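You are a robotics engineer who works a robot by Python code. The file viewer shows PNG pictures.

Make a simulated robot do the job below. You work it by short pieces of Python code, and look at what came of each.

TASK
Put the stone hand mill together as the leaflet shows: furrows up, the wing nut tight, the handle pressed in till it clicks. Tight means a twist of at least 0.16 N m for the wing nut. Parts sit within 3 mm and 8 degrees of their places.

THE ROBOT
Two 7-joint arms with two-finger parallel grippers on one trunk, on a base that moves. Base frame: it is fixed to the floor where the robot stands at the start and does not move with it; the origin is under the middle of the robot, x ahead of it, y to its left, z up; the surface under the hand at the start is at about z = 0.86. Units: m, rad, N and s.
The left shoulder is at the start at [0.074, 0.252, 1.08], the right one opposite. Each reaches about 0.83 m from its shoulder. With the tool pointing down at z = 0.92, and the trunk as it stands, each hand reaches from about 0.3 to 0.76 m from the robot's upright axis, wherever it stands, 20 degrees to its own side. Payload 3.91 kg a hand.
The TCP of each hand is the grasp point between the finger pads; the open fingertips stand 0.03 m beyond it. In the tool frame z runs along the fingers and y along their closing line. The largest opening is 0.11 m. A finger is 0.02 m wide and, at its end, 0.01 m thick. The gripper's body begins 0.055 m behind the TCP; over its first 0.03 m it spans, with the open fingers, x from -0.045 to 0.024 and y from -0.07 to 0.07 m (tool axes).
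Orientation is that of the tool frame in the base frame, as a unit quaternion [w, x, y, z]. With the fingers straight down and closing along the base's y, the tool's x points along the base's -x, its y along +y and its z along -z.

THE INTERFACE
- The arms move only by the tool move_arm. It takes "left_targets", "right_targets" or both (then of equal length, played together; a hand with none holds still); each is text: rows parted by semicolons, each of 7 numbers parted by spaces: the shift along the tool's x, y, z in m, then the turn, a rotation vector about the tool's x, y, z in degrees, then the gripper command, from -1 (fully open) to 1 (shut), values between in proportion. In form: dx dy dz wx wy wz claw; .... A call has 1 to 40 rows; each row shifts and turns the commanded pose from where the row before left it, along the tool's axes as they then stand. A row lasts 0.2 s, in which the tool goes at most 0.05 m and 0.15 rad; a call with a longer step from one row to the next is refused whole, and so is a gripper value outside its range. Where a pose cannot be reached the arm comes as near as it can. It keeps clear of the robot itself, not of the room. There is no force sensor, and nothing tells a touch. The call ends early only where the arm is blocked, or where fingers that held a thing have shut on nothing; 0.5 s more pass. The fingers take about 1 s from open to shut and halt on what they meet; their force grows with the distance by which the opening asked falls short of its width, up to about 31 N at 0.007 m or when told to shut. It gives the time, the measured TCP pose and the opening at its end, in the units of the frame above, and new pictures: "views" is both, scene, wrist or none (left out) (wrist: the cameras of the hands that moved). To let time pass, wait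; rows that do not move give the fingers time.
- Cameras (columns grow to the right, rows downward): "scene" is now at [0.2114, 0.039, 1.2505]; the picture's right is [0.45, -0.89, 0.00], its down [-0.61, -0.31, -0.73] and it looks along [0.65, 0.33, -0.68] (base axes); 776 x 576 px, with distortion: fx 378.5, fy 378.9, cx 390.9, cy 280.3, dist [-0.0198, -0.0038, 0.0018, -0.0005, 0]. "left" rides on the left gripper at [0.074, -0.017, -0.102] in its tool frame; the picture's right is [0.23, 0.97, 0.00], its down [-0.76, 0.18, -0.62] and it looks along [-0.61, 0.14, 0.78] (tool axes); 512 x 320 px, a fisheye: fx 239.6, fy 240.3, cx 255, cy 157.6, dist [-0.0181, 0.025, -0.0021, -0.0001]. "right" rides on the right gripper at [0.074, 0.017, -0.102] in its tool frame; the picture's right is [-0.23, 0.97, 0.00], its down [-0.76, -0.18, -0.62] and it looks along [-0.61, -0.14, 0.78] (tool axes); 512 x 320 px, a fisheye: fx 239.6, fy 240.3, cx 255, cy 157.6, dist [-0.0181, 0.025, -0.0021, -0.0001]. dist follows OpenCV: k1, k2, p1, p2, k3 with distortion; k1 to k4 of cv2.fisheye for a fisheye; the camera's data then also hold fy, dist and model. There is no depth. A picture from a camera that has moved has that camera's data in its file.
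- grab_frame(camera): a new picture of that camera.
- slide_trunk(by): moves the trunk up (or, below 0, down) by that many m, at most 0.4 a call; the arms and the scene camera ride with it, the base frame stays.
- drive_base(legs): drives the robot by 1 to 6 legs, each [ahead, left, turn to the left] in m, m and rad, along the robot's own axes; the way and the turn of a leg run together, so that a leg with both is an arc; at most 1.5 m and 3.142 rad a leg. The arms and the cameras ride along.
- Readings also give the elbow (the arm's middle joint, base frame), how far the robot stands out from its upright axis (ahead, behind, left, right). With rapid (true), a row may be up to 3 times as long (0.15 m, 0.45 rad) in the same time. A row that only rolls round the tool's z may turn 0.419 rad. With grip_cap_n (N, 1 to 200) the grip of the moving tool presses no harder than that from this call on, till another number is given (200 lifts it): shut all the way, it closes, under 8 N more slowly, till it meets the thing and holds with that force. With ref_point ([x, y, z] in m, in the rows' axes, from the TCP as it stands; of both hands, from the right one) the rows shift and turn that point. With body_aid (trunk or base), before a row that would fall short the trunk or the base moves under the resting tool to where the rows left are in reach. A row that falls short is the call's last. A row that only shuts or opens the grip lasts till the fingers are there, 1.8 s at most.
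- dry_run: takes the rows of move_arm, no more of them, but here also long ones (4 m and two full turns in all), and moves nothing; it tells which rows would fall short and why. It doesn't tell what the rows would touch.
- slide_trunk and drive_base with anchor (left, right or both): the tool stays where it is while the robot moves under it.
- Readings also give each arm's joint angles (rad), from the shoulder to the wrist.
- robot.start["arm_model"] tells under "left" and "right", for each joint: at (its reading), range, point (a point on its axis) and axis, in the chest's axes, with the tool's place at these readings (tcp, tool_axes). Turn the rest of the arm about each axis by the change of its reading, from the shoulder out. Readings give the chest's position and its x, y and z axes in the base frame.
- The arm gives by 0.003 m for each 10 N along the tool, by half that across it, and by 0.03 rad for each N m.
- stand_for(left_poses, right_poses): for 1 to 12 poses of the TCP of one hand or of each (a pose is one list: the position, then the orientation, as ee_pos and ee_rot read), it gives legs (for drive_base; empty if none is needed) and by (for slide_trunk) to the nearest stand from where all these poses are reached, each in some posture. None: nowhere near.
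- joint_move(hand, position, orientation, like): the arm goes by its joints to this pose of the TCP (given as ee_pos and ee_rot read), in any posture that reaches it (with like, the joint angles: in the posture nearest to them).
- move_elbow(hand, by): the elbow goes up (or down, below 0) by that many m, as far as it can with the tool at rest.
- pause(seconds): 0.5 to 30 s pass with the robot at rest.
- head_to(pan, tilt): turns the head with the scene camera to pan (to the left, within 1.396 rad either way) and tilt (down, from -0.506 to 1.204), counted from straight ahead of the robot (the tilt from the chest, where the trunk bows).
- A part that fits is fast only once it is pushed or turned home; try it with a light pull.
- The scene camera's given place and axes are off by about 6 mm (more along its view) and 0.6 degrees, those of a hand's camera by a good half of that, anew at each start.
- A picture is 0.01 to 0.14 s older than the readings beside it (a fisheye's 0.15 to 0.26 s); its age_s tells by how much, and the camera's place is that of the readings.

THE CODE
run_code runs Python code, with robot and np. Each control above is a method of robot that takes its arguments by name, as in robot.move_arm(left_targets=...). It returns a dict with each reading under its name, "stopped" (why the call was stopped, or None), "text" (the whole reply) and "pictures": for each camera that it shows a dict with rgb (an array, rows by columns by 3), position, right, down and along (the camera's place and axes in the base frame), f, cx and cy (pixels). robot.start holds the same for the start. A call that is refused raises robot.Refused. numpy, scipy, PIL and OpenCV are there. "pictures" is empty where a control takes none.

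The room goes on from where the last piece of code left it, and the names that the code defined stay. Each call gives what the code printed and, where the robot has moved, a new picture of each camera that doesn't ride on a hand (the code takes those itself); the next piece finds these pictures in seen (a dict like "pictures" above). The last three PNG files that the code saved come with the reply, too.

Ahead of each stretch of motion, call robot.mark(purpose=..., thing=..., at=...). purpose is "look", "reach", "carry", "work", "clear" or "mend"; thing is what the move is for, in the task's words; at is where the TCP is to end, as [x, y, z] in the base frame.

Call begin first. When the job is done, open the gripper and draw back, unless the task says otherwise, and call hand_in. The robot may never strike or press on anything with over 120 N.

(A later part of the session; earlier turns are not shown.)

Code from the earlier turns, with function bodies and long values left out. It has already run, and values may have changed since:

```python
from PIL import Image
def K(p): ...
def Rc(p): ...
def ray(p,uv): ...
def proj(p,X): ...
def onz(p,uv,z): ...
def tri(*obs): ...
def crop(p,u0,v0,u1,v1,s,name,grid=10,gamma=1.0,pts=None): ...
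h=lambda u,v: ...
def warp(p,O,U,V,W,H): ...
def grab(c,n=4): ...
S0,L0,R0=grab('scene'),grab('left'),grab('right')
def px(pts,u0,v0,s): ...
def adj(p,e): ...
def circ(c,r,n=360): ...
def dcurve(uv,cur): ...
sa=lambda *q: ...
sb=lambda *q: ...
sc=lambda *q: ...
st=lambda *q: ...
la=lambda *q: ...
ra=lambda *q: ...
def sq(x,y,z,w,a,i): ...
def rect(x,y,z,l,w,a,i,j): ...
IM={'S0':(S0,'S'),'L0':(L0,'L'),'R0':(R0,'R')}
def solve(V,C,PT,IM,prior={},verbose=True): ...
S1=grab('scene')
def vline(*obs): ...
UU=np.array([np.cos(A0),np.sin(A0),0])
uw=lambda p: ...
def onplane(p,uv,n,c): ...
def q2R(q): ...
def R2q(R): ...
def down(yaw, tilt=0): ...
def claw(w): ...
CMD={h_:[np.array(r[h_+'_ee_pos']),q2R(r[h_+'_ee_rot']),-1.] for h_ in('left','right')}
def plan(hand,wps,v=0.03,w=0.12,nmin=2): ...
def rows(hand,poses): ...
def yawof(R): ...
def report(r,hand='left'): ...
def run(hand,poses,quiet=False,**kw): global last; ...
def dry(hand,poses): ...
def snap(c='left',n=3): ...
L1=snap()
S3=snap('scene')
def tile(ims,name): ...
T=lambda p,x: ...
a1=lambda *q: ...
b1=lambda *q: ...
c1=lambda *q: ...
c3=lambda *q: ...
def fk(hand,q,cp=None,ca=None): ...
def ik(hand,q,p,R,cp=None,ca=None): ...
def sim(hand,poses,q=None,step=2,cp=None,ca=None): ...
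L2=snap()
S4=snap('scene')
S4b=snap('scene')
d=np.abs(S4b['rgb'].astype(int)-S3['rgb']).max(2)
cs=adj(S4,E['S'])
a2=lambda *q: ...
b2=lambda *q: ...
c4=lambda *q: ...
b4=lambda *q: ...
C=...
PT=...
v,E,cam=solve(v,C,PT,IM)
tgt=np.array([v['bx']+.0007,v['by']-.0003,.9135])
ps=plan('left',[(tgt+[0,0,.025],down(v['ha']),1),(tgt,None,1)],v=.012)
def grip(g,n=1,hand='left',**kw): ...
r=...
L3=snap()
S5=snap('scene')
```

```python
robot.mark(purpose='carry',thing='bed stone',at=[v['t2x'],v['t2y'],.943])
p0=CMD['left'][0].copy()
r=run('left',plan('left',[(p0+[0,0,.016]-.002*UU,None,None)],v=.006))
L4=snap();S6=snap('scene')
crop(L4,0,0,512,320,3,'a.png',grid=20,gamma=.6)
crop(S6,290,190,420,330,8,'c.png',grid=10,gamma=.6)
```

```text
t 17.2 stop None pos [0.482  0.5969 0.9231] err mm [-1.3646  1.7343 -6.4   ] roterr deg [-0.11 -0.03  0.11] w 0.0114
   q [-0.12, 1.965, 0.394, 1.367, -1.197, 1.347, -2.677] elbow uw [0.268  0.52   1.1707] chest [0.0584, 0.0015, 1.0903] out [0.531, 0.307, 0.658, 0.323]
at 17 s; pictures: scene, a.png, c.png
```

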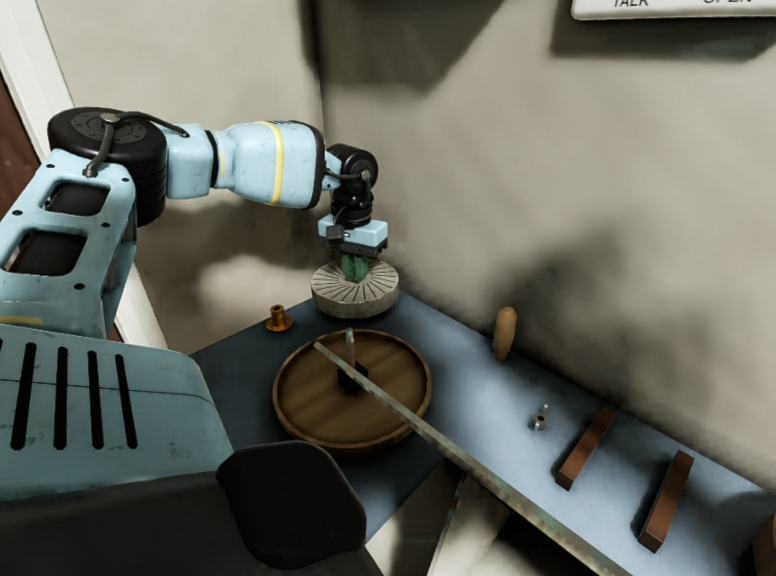

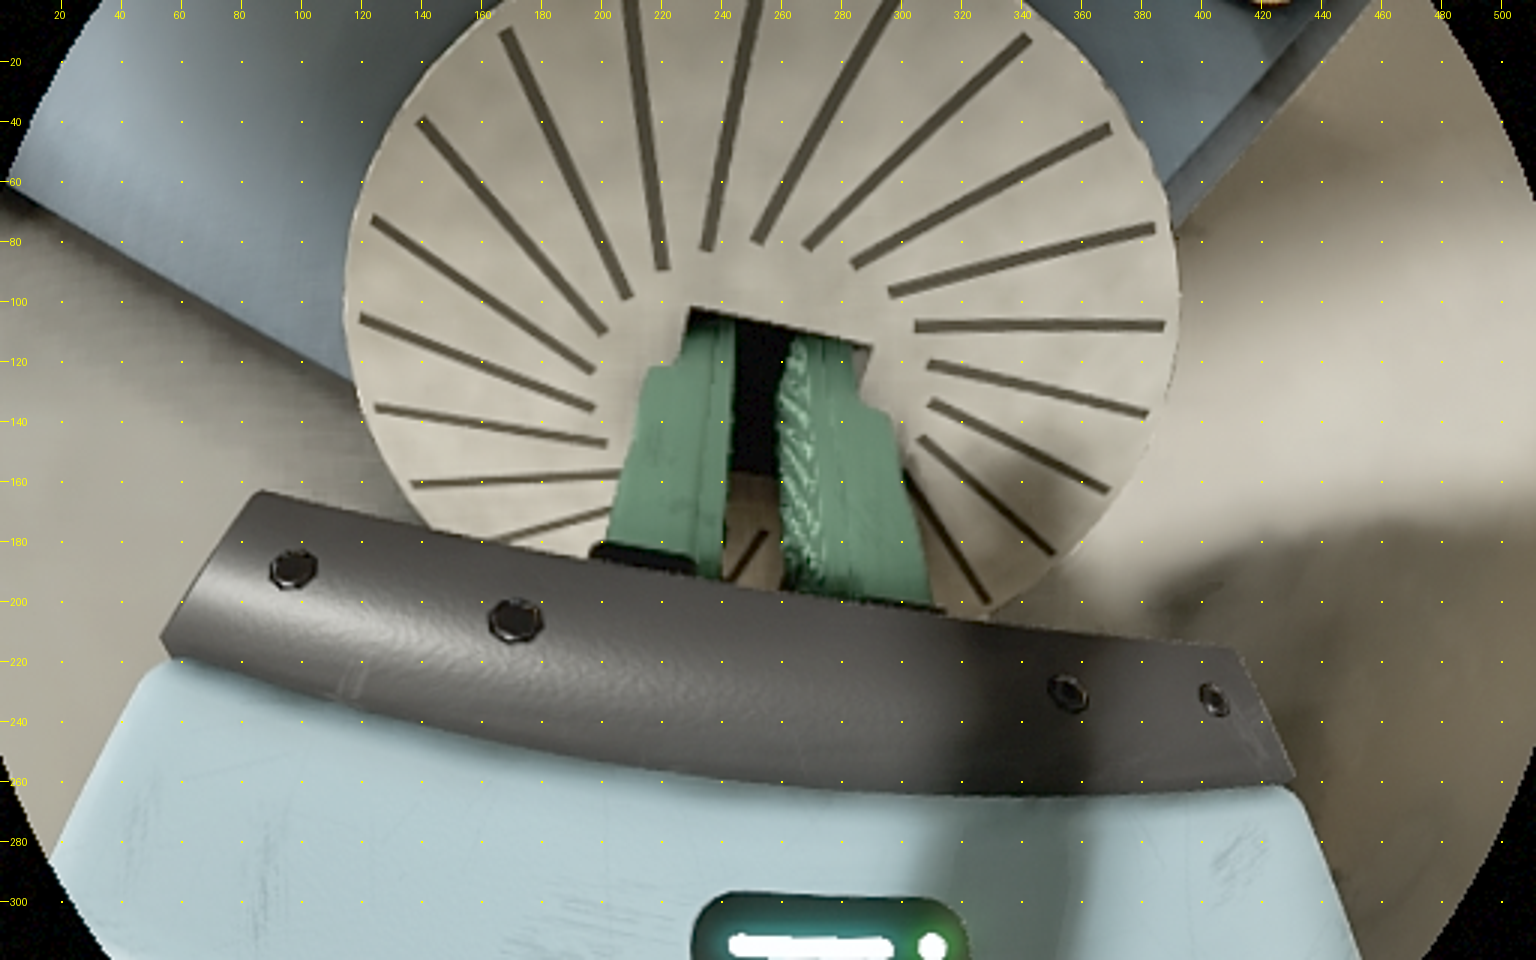

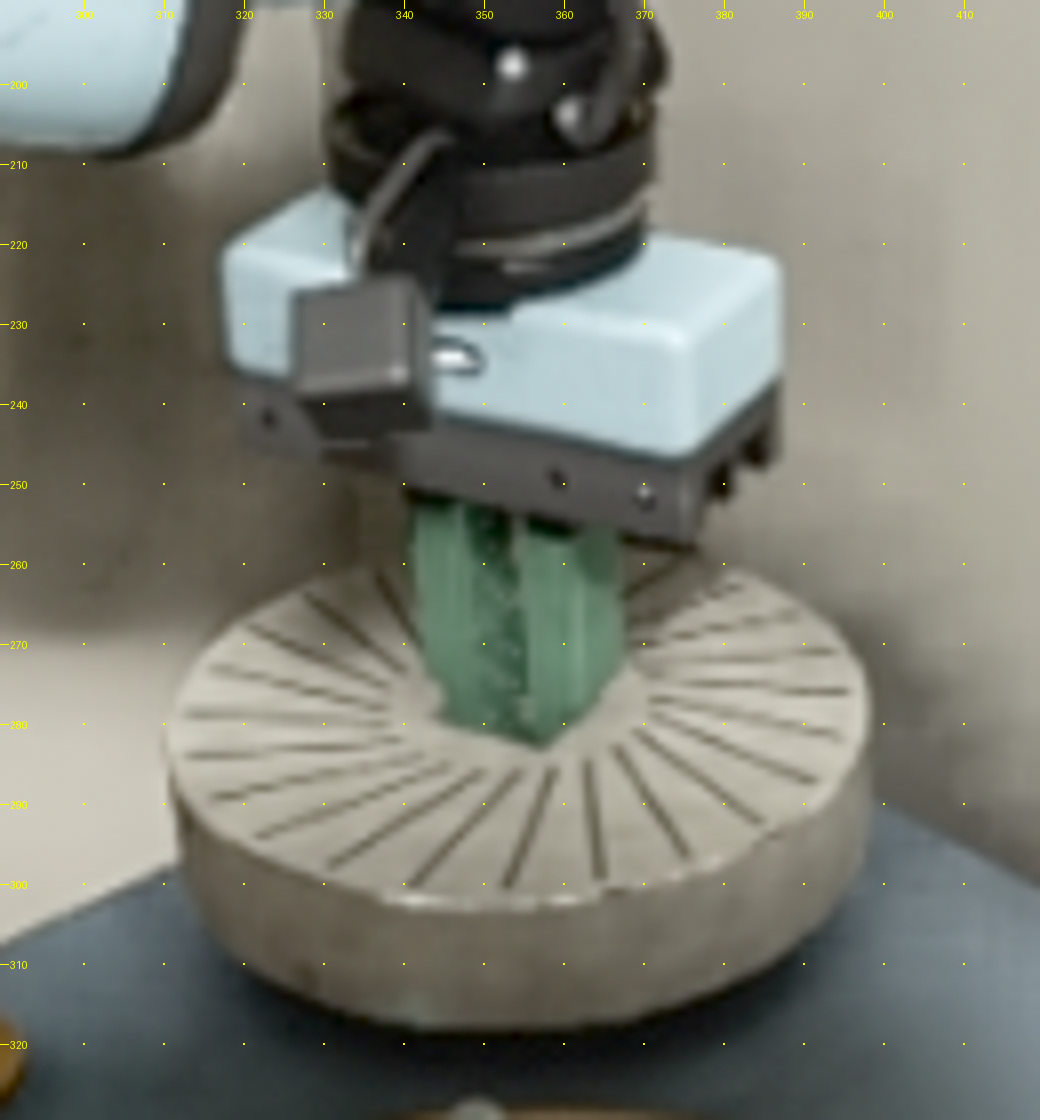

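```python
from scipy import ndimage as ndi
def top(p,c,z,half,n,yaw=0):
    ex=np.array([np.cos(yaw),np.sin(yaw),0]);ey=np.array([-np.sin(yaw),np.cos(yaw),0])
    return warp(p,np.array([c[0],c[1],z])+half*ex+half*ey,-2*half*ey,-2*half*ex,n,n)
def bp(a,m):
    g=np.log(a.astype(float).sum(2)+10);f=lambda s:ndi.gaussian_filter(g*m,s)/np.maximum(ndi.gaussian_filter(m*1.,s),1e-3)
    return f(2.5)-f(10)
def msk(a):
    a=a.astype(float);yy,xx=np.mgrid[:440,:440];rr=np.hypot(yy-219.5,xx-219.5)
    return ndi.binary_erosion((ndi.gaussian_filter(a[...,2]/(a[...,0]+1),1.5)<.55)&(a[...,0]>40),iterations=8)&(rr<165)&(rr>65)
A=top(adj(S3,E['S']),(v['tx'],v['ty']),v['fz'],.11,440,v['oa']);mA=msk(A)
for ya in np.arange(.04,.26,.02):
    B=top(adj(S4b,E['S']),(v['t2x'],v['t2y']),v['fz'],.11,440,ya);m=mA&msk(B)
    print(round(ya,2),round(np.corrcoef(bp(A,m)[m],bp(B,m)[m])[0,1],3),end=' | ')
B=top(adj(S4b,E['S']),(v['t2x'],v['t2y']),v['fz'],.11,440,v['oa'])
tile([crop(A,0,0,440,440,2,None,grid=40,gamma=.6),crop(B,0,0,440,440,2,None,grid=40,gamma=.6)],'a.png')
def totool(p,X): return p['R'].inv().apply(X-p['tcp'])
def ontool(p,uv,z,e=None):
    c=adj(p,E['L'] if e is None else e);n=p['R'].apply([0,0,1]);return np.array([totool(p,onplane(c,q,n,p['tcp']@n+z)) for q in np.array(uv).reshape(-1,2)])
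def fitc(X):
    X=X[:,:2];s=np.linalg.lstsq(np.c_[2*X,np.ones(len(X))],(X**2).sum(1),rcond=None)[0];r_=np.sqrt(s[2]+s[0]**2+s[1]**2);return s[:2],r_,np.std(np.hypot(*(X-s[:2]).T))
print();print(ontool(L4,a2((690,306),(874,346),(755,473)),.0119))
print(fitc(ontool(L4,a2((344,290),(365,170),(425,65),(485,3),(1025,3),(1110,90),(1165,205),(1181,300),(1160,420),(1100,522),(1000,605),(430,527),(365,420)),.0119)))
```

```text
0.04 0.188 | 0.06 0.281 | 0.08 0.384 | 0.1 0.481 | 0.12 0.554 | 0.14 0.586 | 0.16 0.573 | 0.18 0.527 | 0.2 0.443 | 0.22 0.346 | 0.24 0.245 | 
[[ 0.0143 -0.0144  0.0119]
 [ 0.0142  0.0182  0.0119]
 [-0.0179  0.0043  0.0119]]
(array([-0.0011,  0.0016]), np.float64(0.0817467051325529), np.float64(0.0004927299537962811))
at 17 s; pictures: a.png
```

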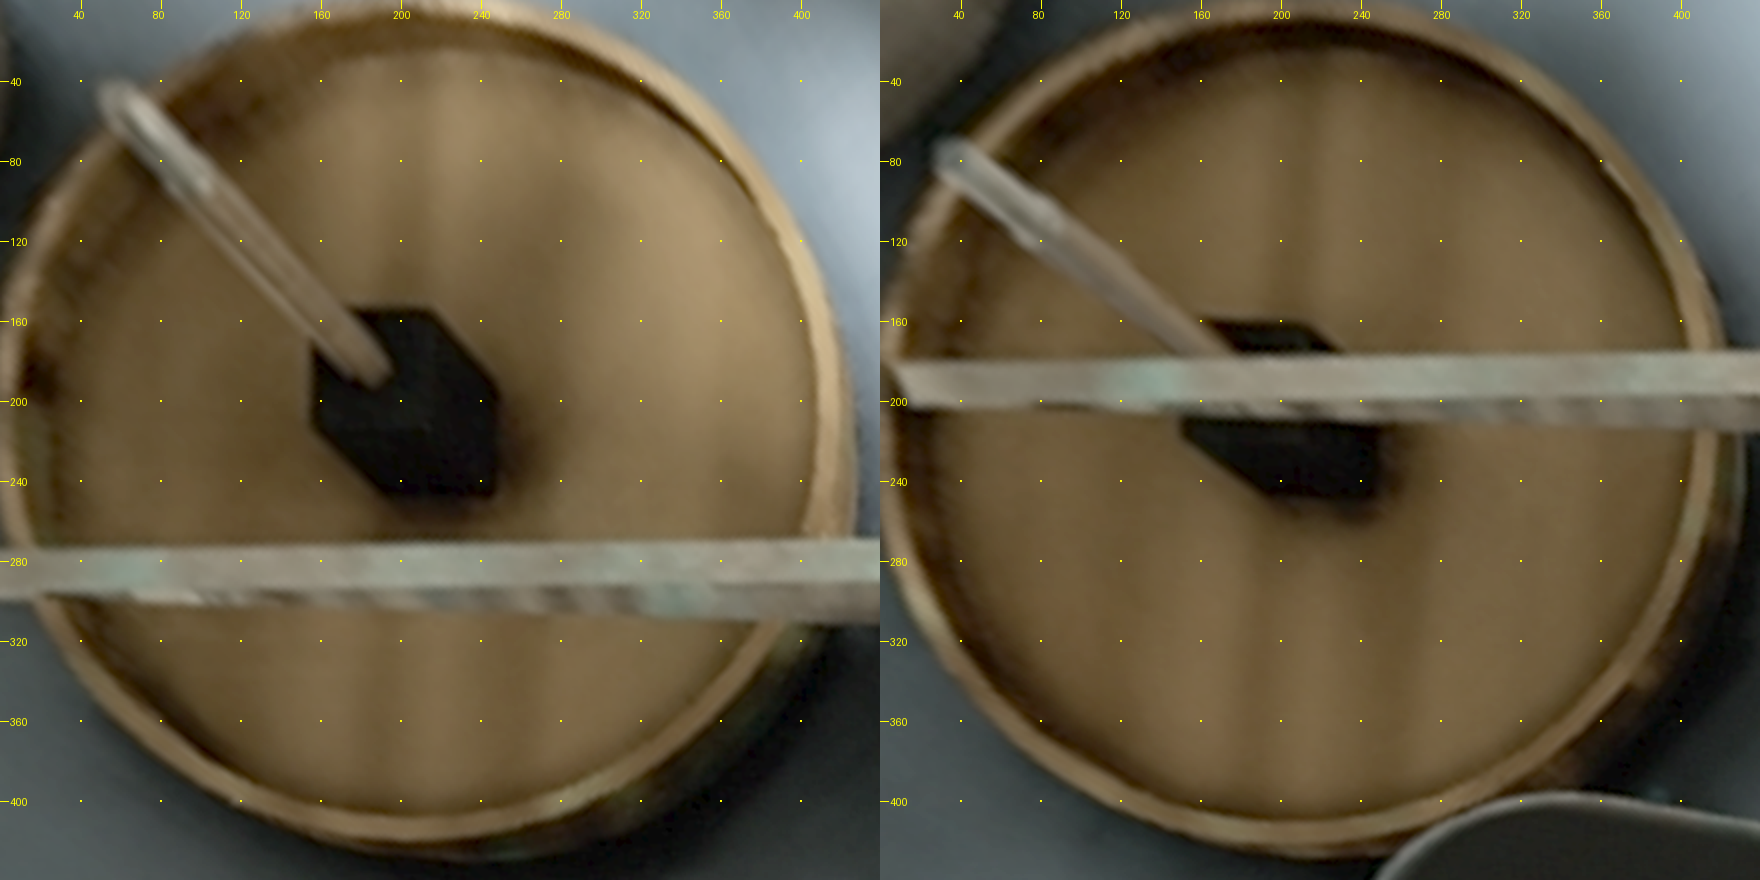

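```python
Rt=down(.146);off=np.array([-.0005,.0014,0])
sp=np.array([v['t2x'],v['t2y'],0]);goal=sp-Rt.apply(off)
p0=CMD['left'][0].copy()
ps=plan('left',[(p0+[-.02,-.025,.065],down(.46),None),([.41,.485,1.043],down(.27),None),(goal+[.0005,-.0012,1.040],Rt,None)],v=.024,w=.08)
r=run('left',ps)
L5=snap();S7=snap('scene')
print('goal',goal)
crop(L5,0,0,512,320,3,'a.png',grid=20,gamma=.6)
cs=adj(S7,E['S'])
crop(S7,260,220,440,465,6,'c.png',grid=10,gamma=.6,pts=proj(cs,circ([v['t2x'],v['t2y'],v['tz']],v['tr'],60)))
```

```text
t 22.8 stop None pos [0.3585 0.3997 1.0327] err mm [-0.2227  0.7721 -7.3   ] roterr deg [ 0.12 -0.11  0.01] w 0.0114
   q [0.466, 1.806, 0.433, 2.182, -1.175, 1.712, -2.295] elbow uw [0.1992 0.5482 1.1688] chest [0.0579, 0.0007, 1.091] out [0.48, 0.307, 0.649, 0.324]
goal [0.3582 0.4001 0.    ]
at 23 s; pictures: scene, a.png, c.png
```

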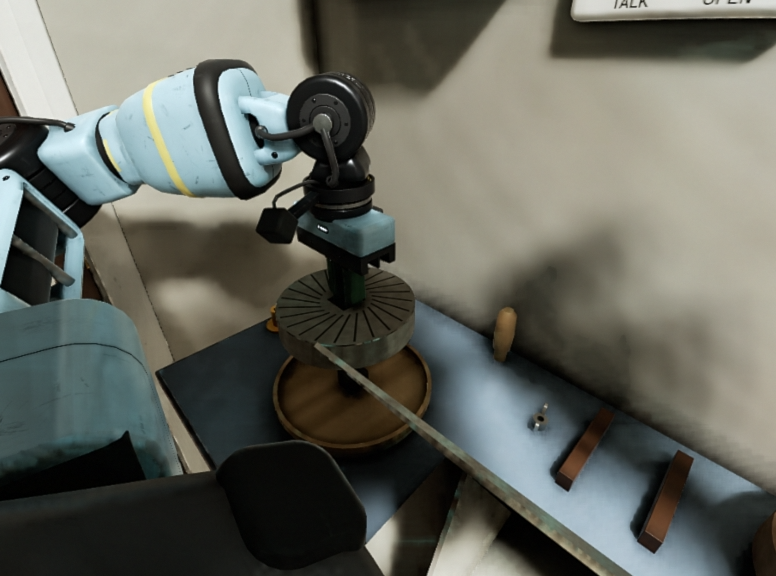

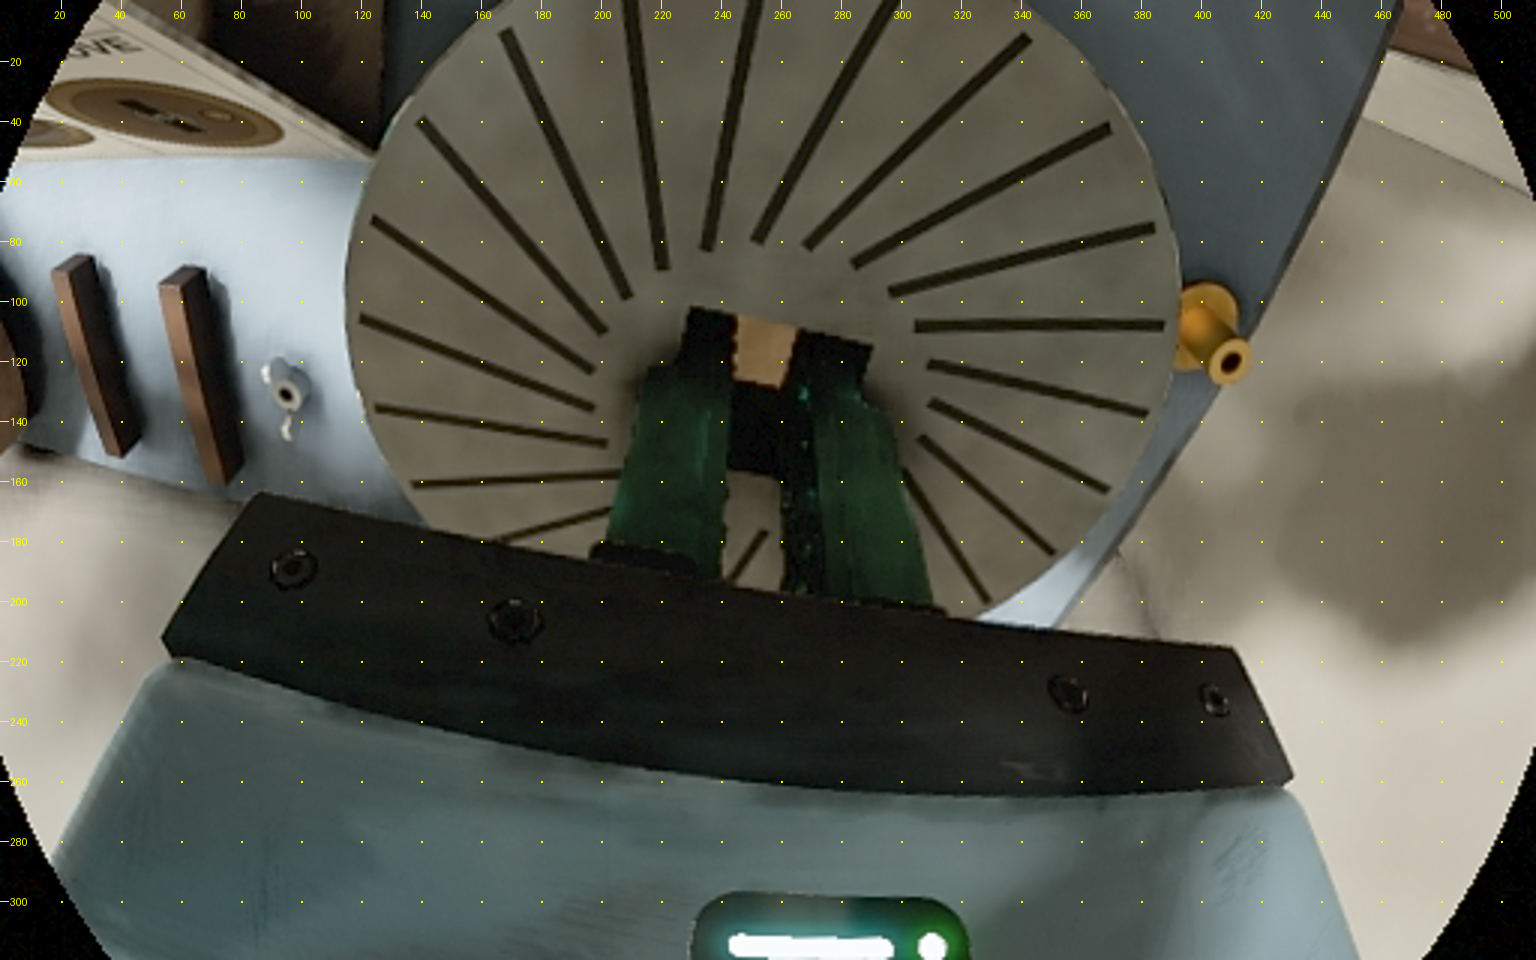

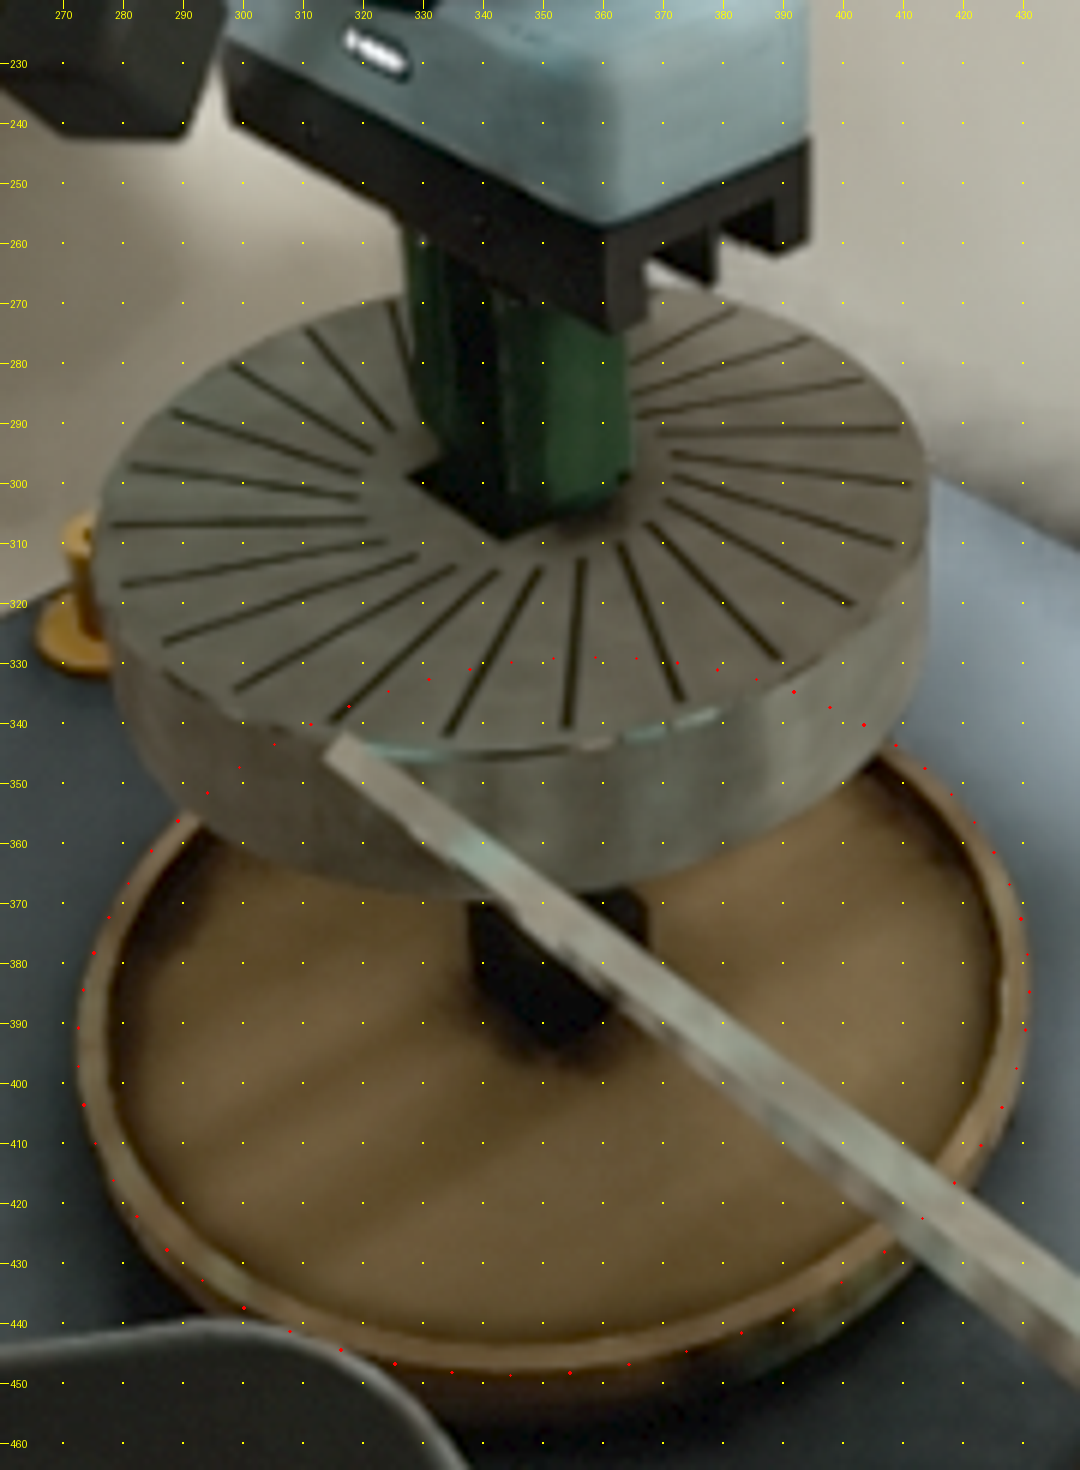

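```python
x=vline((S1,(75,0)),(S1,(196,332)),(L0,(408,36)),(L0,(500,80)),(L1,(463,29)),(L1,(500,43)),(L5,(454,38)),(L5,(505,63)));print('frame',uw([*x,0]))
x=vline((S1,(57,198)),(S1,(84,252)),(L0,(478,18)));print('plate',uw([*x,0]))
p0=CMD['left'][0].copy()
r=run('left',plan('left',[(p0+[-.0002,.0003,-.0195],None,None)],v=.008))
L6=snap(n=10);S8=snap('scene')
cl=adj(L6,E['L'])
tile([crop(L6,220,85,300,175,10,None,gamma=.4),crop(L6,220,85,300,175,10,None,gamma=.4,pts=proj(cl,circ([v['t2x'],v['t2y'],v['sz']],.004,24)))],'a.png')
crop(S8,260,240,440,465,6,'c.png',grid=10,gamma=.6)
```

```text
frame [0.2776 0.698  0.    ]
plate [0.1788 0.7039 0.    ]
t 26.2 stop None pos [0.3592 0.3999 1.0157] err mm [ 0.6773  0.6721 -4.8   ] roterr deg [ 0.12 -0.11  0.01] w 0.0114
   q [0.449, 1.777, 0.407, 2.206, -1.222, 1.688, -2.286] elbow uw [0.2016 0.5487 1.1569] chest [0.058, 0.0008, 1.091] out [0.48, 0.307, 0.651, 0.324]
at 27 s; pictures: scene, a.png, c.png
```

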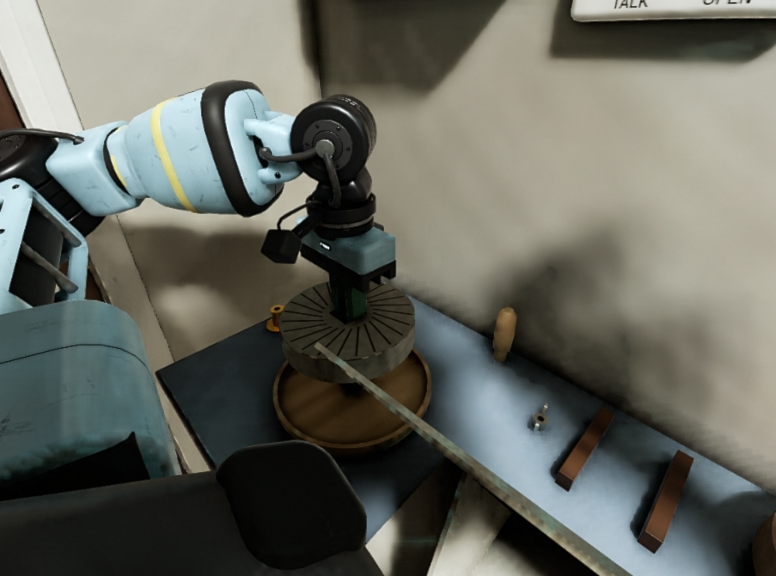

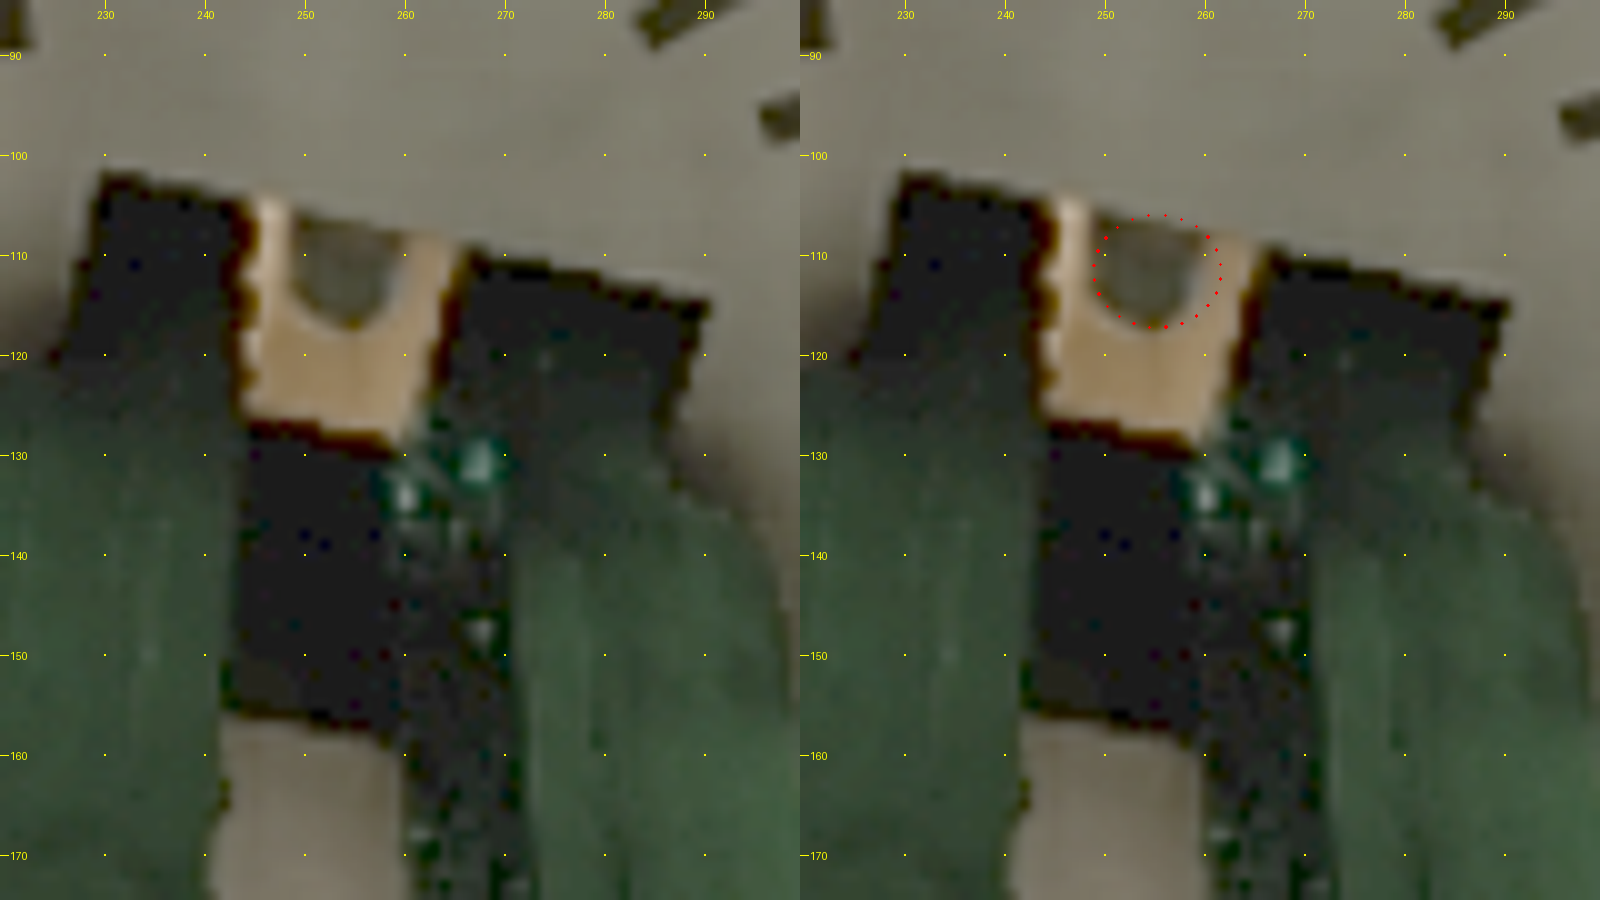

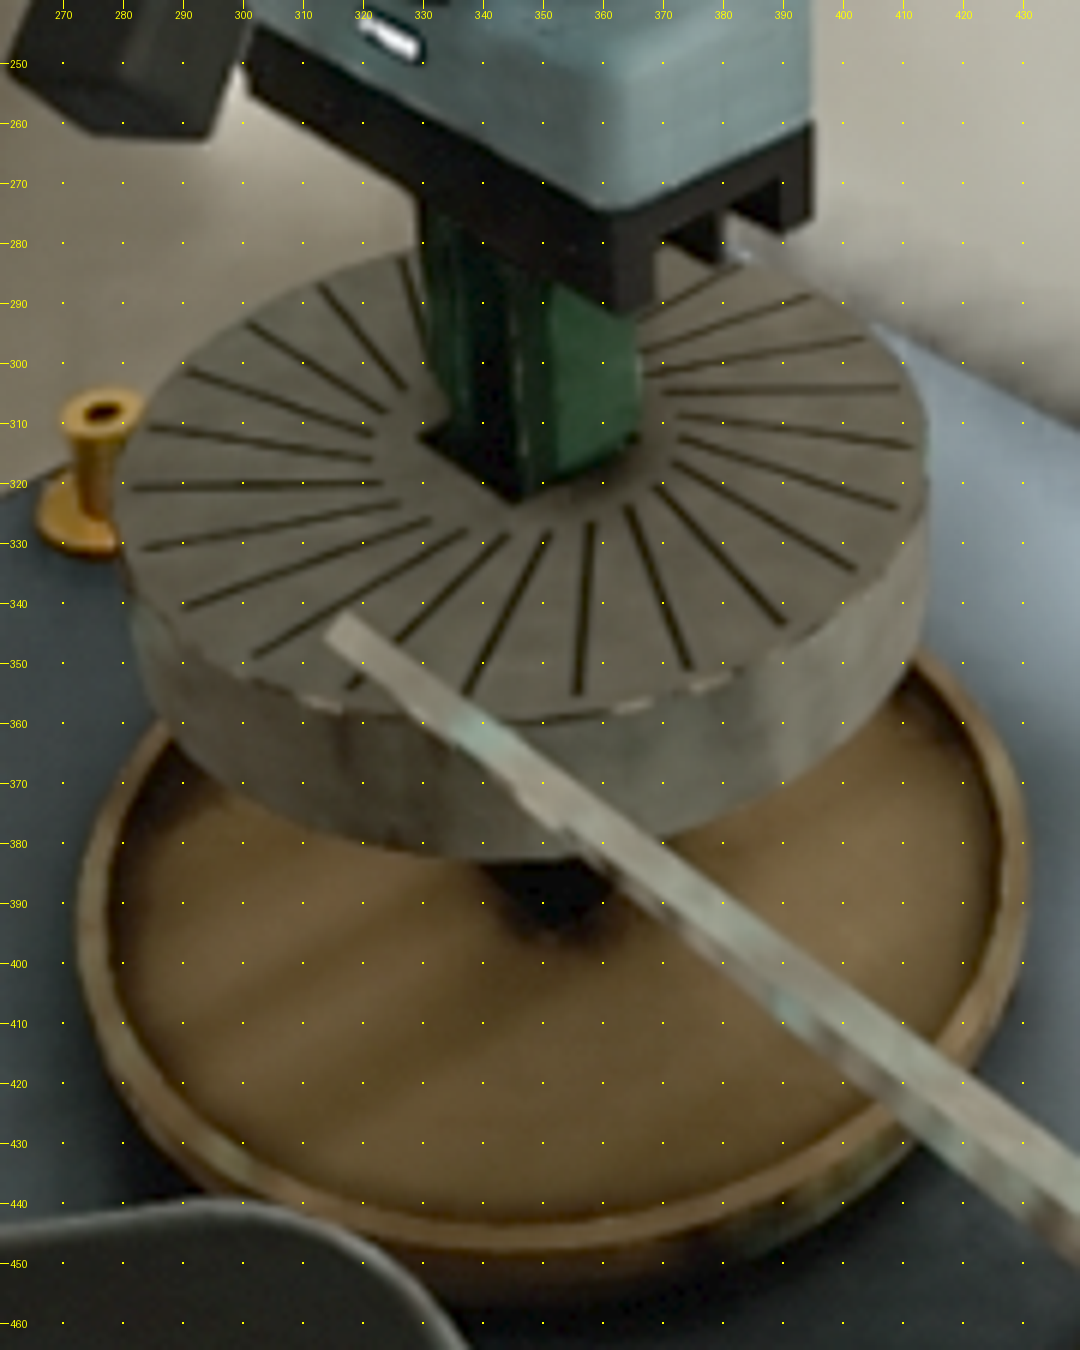

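```python
print('spindle',totool(L6,np.array([v['t2x'],v['t2y'],v['sz']])),'edges',ontool(L6,[(244,104.5),(265.3,110),(262,124)],.03))
p0=CMD['left'][0].copy()
r=run('left',plan('left',[(p0+[-.0005,.0001,-.030],None,None)],v=.007))
if r['left_ee_pos'][2]-CMD['left'][0][2]<-.003:
    r=run('left',plan('left',[(p0+[-.0007,.0001,-.058],None,None)],v=.009))
L7=snap(n=6);S9=snap('scene')
cl=adj(L7,E['L'])
crop(L7,200,85,320,215,8,'a.png',gamma=.45,pts=proj(cl,np.r_[circ([v['t2x'],v['t2y'],v['sz']],.004,24),circ([v['t2x'],v['t2y'],v['shz']],.005,24)]))
crop(S9,260,270,440,465,6,'c.png',grid=10,gamma=.6,pts=proj(adj(S9,E['S']),circ([v['t2x'],v['t2y'],v['tz']],v['tr'],60)))
```

```text
spindle [0.0005 0.0017 0.0368] edges [[ 0.0071 -0.0067  0.03  ]
 [ 0.0065  0.0064  0.03  ]
 [-0.0033  0.0069  0.03  ]]
t 30.2 stop None pos [0.3582 0.4008 0.9841] err mm [ 0.1773  1.4721 -6.4   ] roterr deg [0.11 0.01 0.01] w 0.0114
   q [0.426, 1.723, 0.361, 2.243, -1.302, 1.662, -2.274] elbow uw [0.1997 0.5546 1.1382] chest [0.058, 0.0008, 1.091] out [0.48, 0.307, 0.654, 0.324]
t 31.4 stop None pos [0.358  0.4005 0.9566] err mm [ 0.1773  1.1721 -5.9   ] roterr deg [0.11 0.01 0.01] w 0.0114
   q [0.396, 1.682, 0.319, 2.269, -1.377, 1.63, -2.264] elbow uw [0.202  0.5574 1.1195] chest [0.0581, 0.0007, 1.091] out [0.48, 0.307, 0.655, 0.324]
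at 32 s; pictures: scene, a.png, c.png
```

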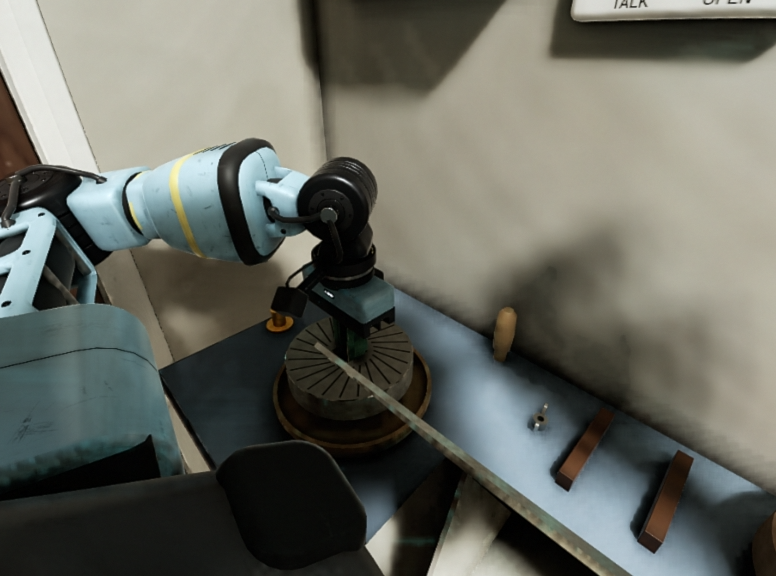

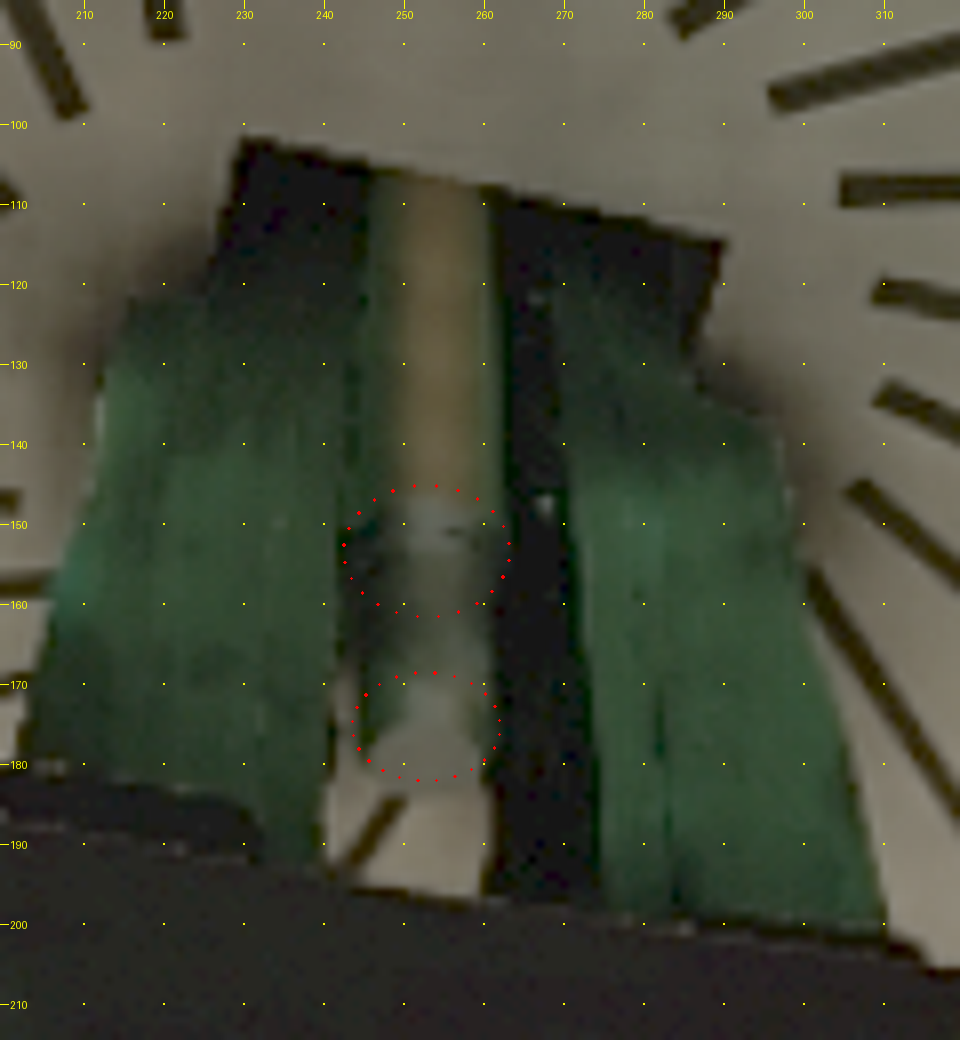

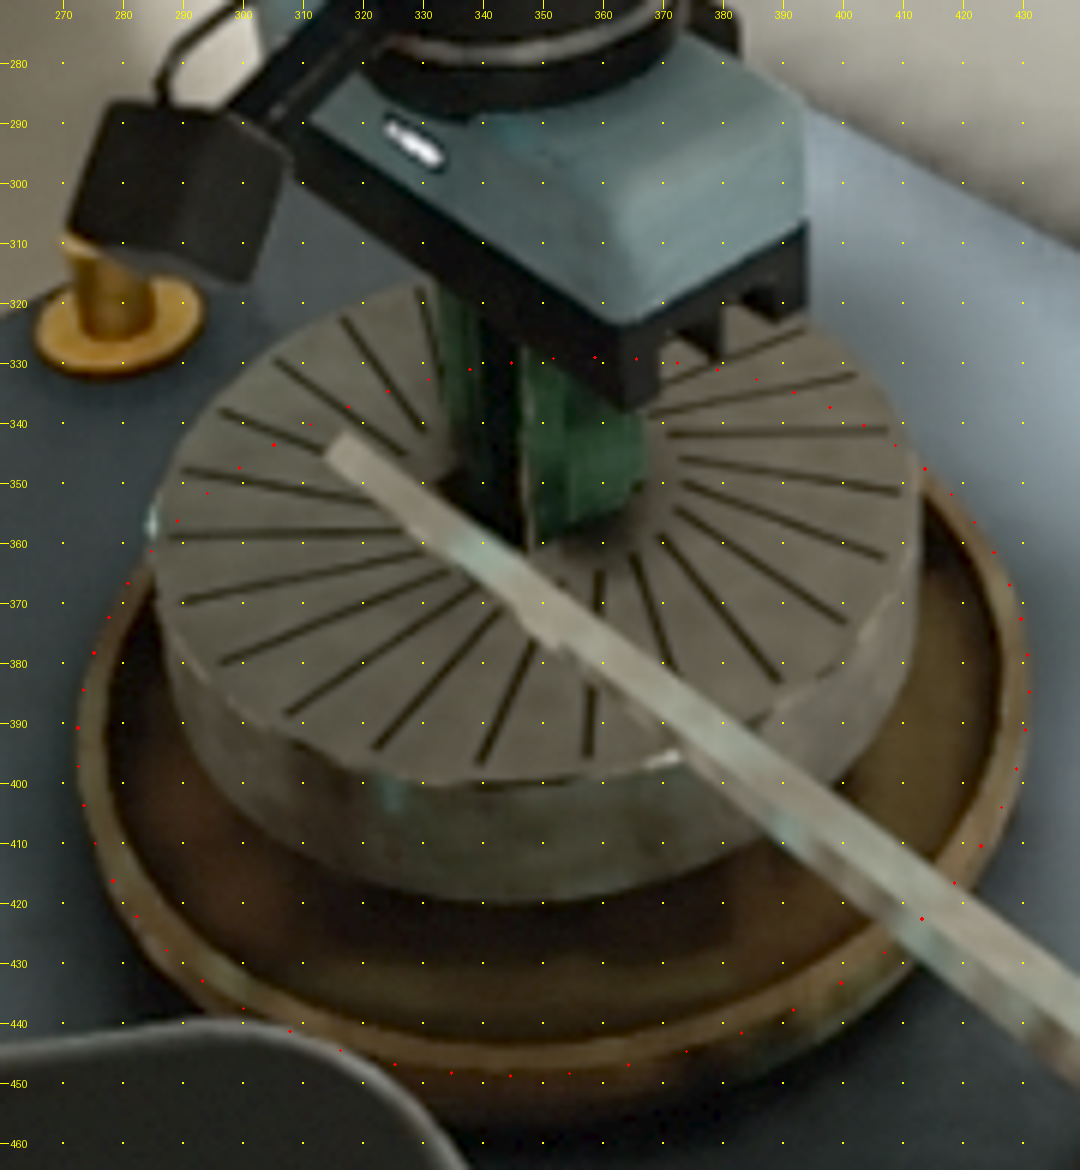

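```python
p0=CMD['left'][0].copy()
r=run('left',plan('left',[(p0+[0,0,-.015],None,None)],v=.004))
L8=snap(n=6);S10=snap('scene')
cl=adj(L8,E['L'])
crop(L8,0,0,512,320,3,'a.png',grid=20,gamma=.5,pts=proj(cl,np.r_[circ([v['t2x'],v['t2y'],v['sz']],.004,24),circ([v['t2x'],v['t2y'],v['tz']],v['tr'],90)]))
crop(S10,260,270,440,465,6,'c.png',grid=10,gamma=.6,pts=proj(adj(S10,E['S']),circ([v['t2x'],v['t2y'],v['tz']],v['tr'],60)))
```

```text
t 34.8 stop None pos [0.3582 0.4005 0.9438] err mm [ 0.3773  1.1721 -3.7   ] roterr deg [ 0.14 -0.33  0.01] w 0.0114
   q [0.38, 1.665, 0.3, 2.278, -1.415, 1.609, -2.264] elbow uw [0.2042 0.5572 1.1153] chest [0.058, 0.0003, 1.091] out [0.48, 0.307, 0.654, 0.325]
at 35 s; pictures: scene, a.png, c.png
```

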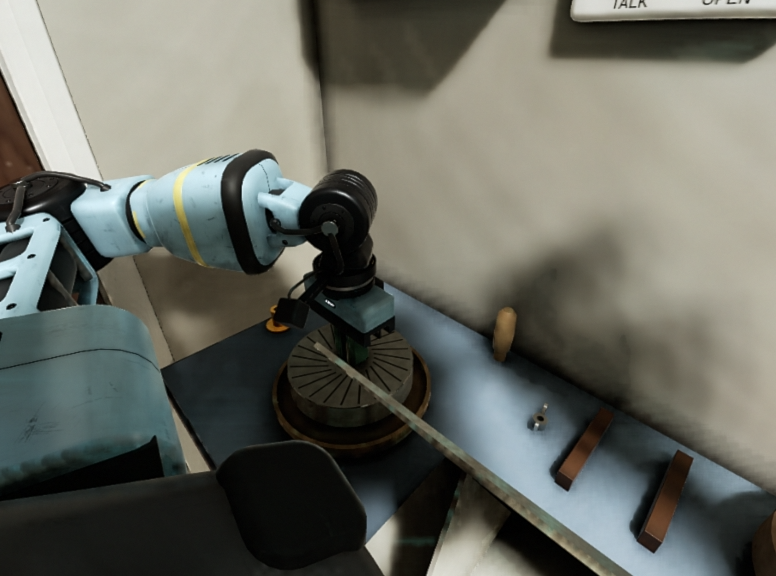

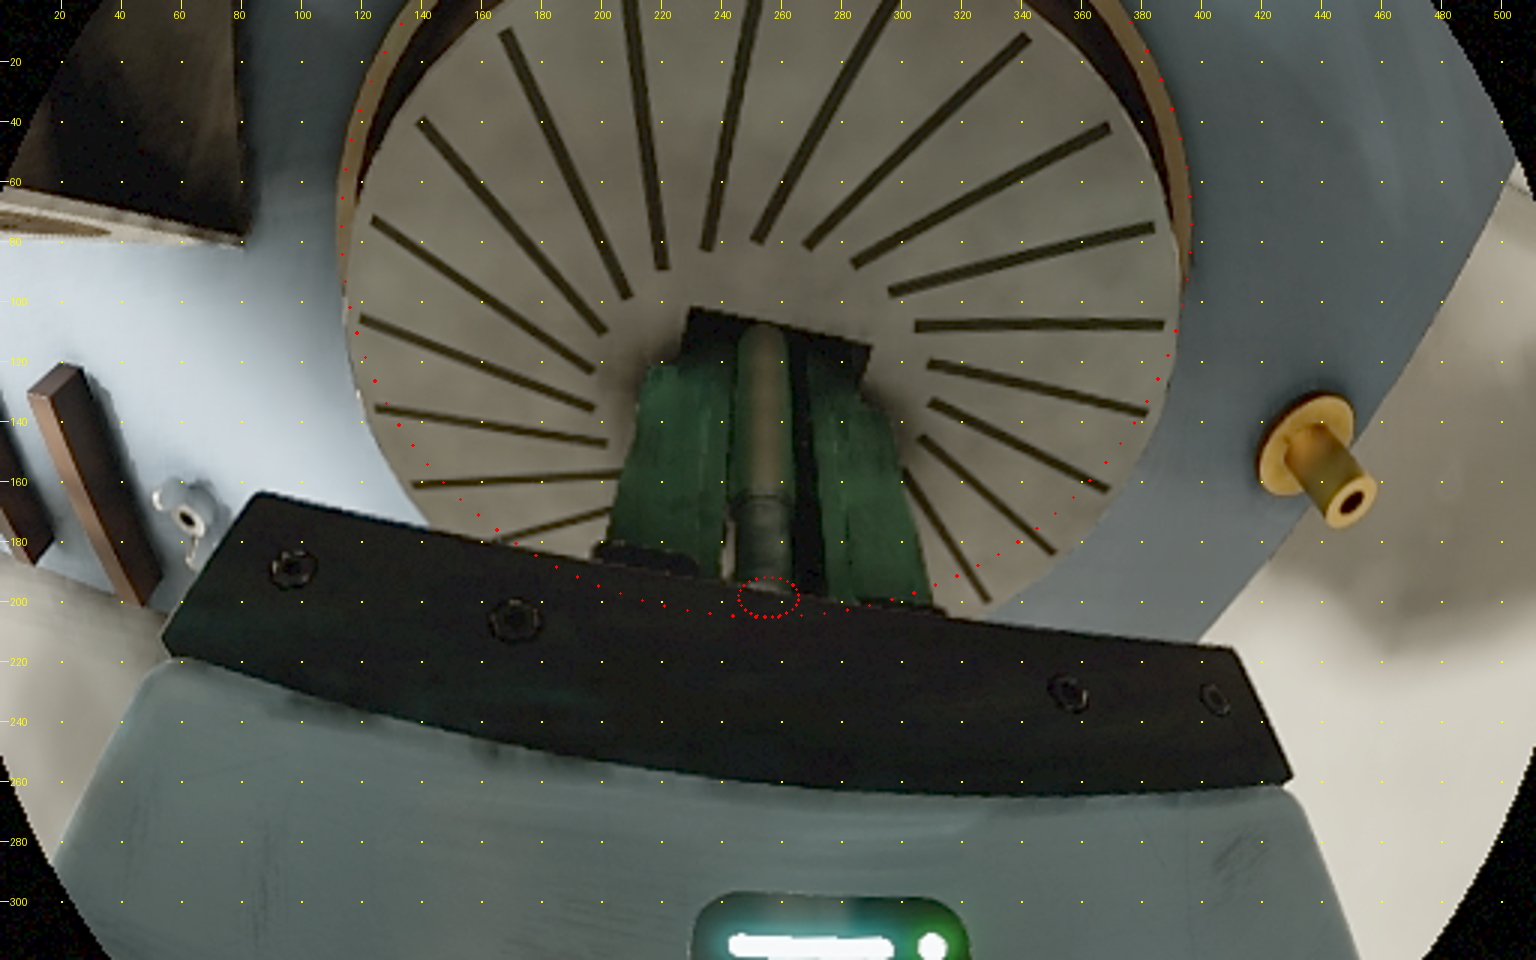

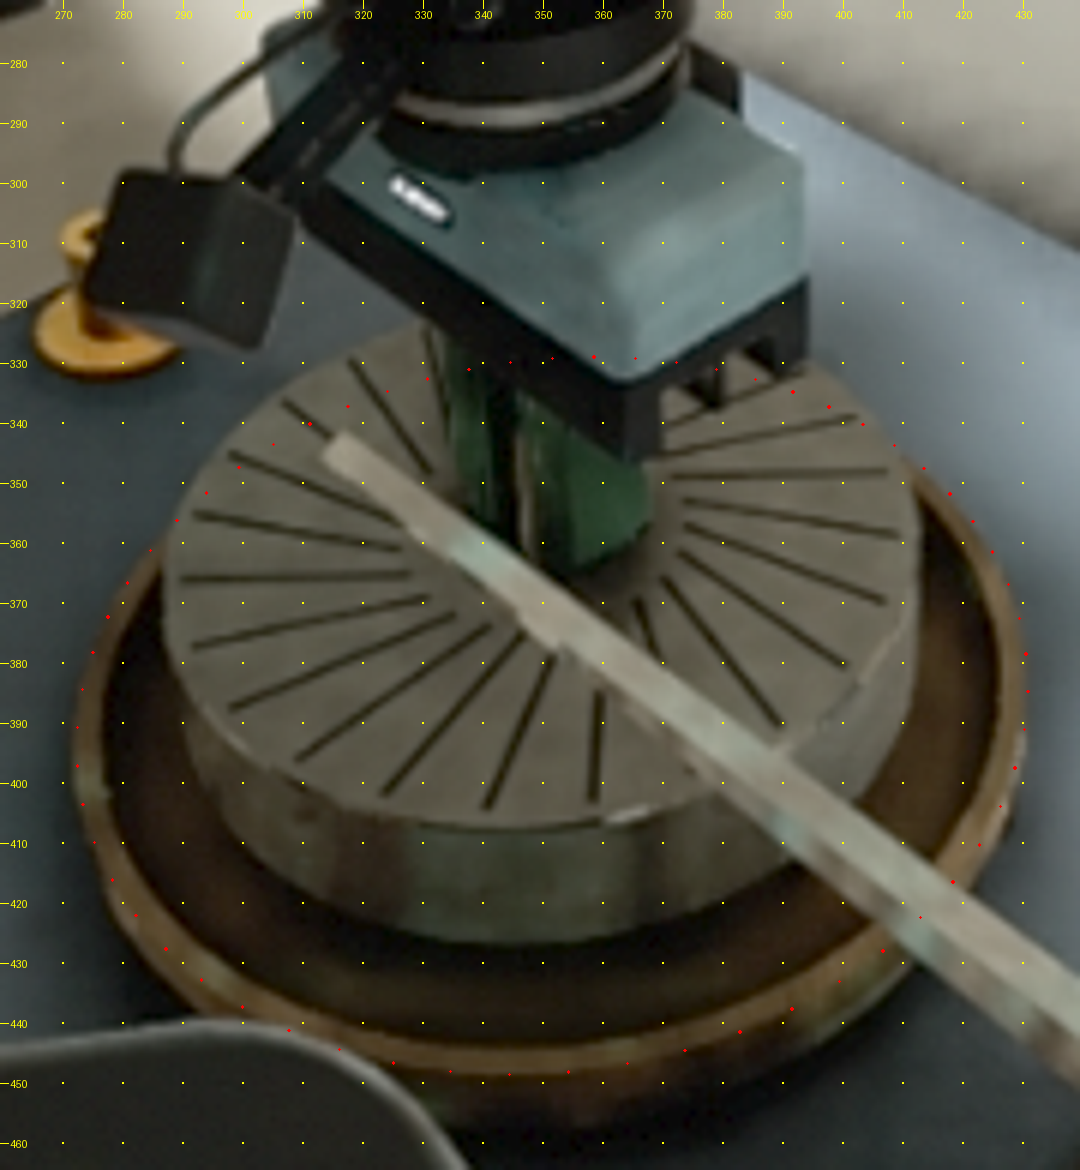

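```python
p0=CMD['left'][0].copy();R_=CMD['left'][1]
ws=np.linspace(.0195,.0105,10)
r=run('left',[(p0+[0,0,-.0035*(i+1)/10],R_,claw(w)) for i,w in enumerate(ws)])
L9=snap(n=6);S11=snap('scene')
cl=adj(L9,E['L'])
crop(L9,0,0,512,320,3,'a.png',grid=20,gamma=.5,pts=proj(cl,np.r_[circ([v['t2x'],v['t2y'],v['fz']+.0317],v['br'],90),circ([v['t2x'],v['t2y'],v['tz']],v['tr'],90)]))
crop(S11,260,270,440,465,6,'c.png',grid=10,gamma=.6,pts=proj(adj(S11,E['S']),circ([v['t2x'],v['t2y'],v['fz']+.0317],v['br'],60)))
```

```text
t 63.5 stop None pos [0.3579 0.4003 0.9441] err mm [0.0773 0.9721 0.1   ] roterr deg [ 0.14 -0.33 -0.1 ] w 0.0097
   q [0.379, 1.669, 0.3, 2.278, -1.414, 1.606, -2.265] elbow uw [0.2022 0.5574 1.1174] chest [0.0574, 0.0003, 1.091] out [0.48, 0.307, 0.654, 0.325]
at 64 s; pictures: scene, a.png, c.png
```

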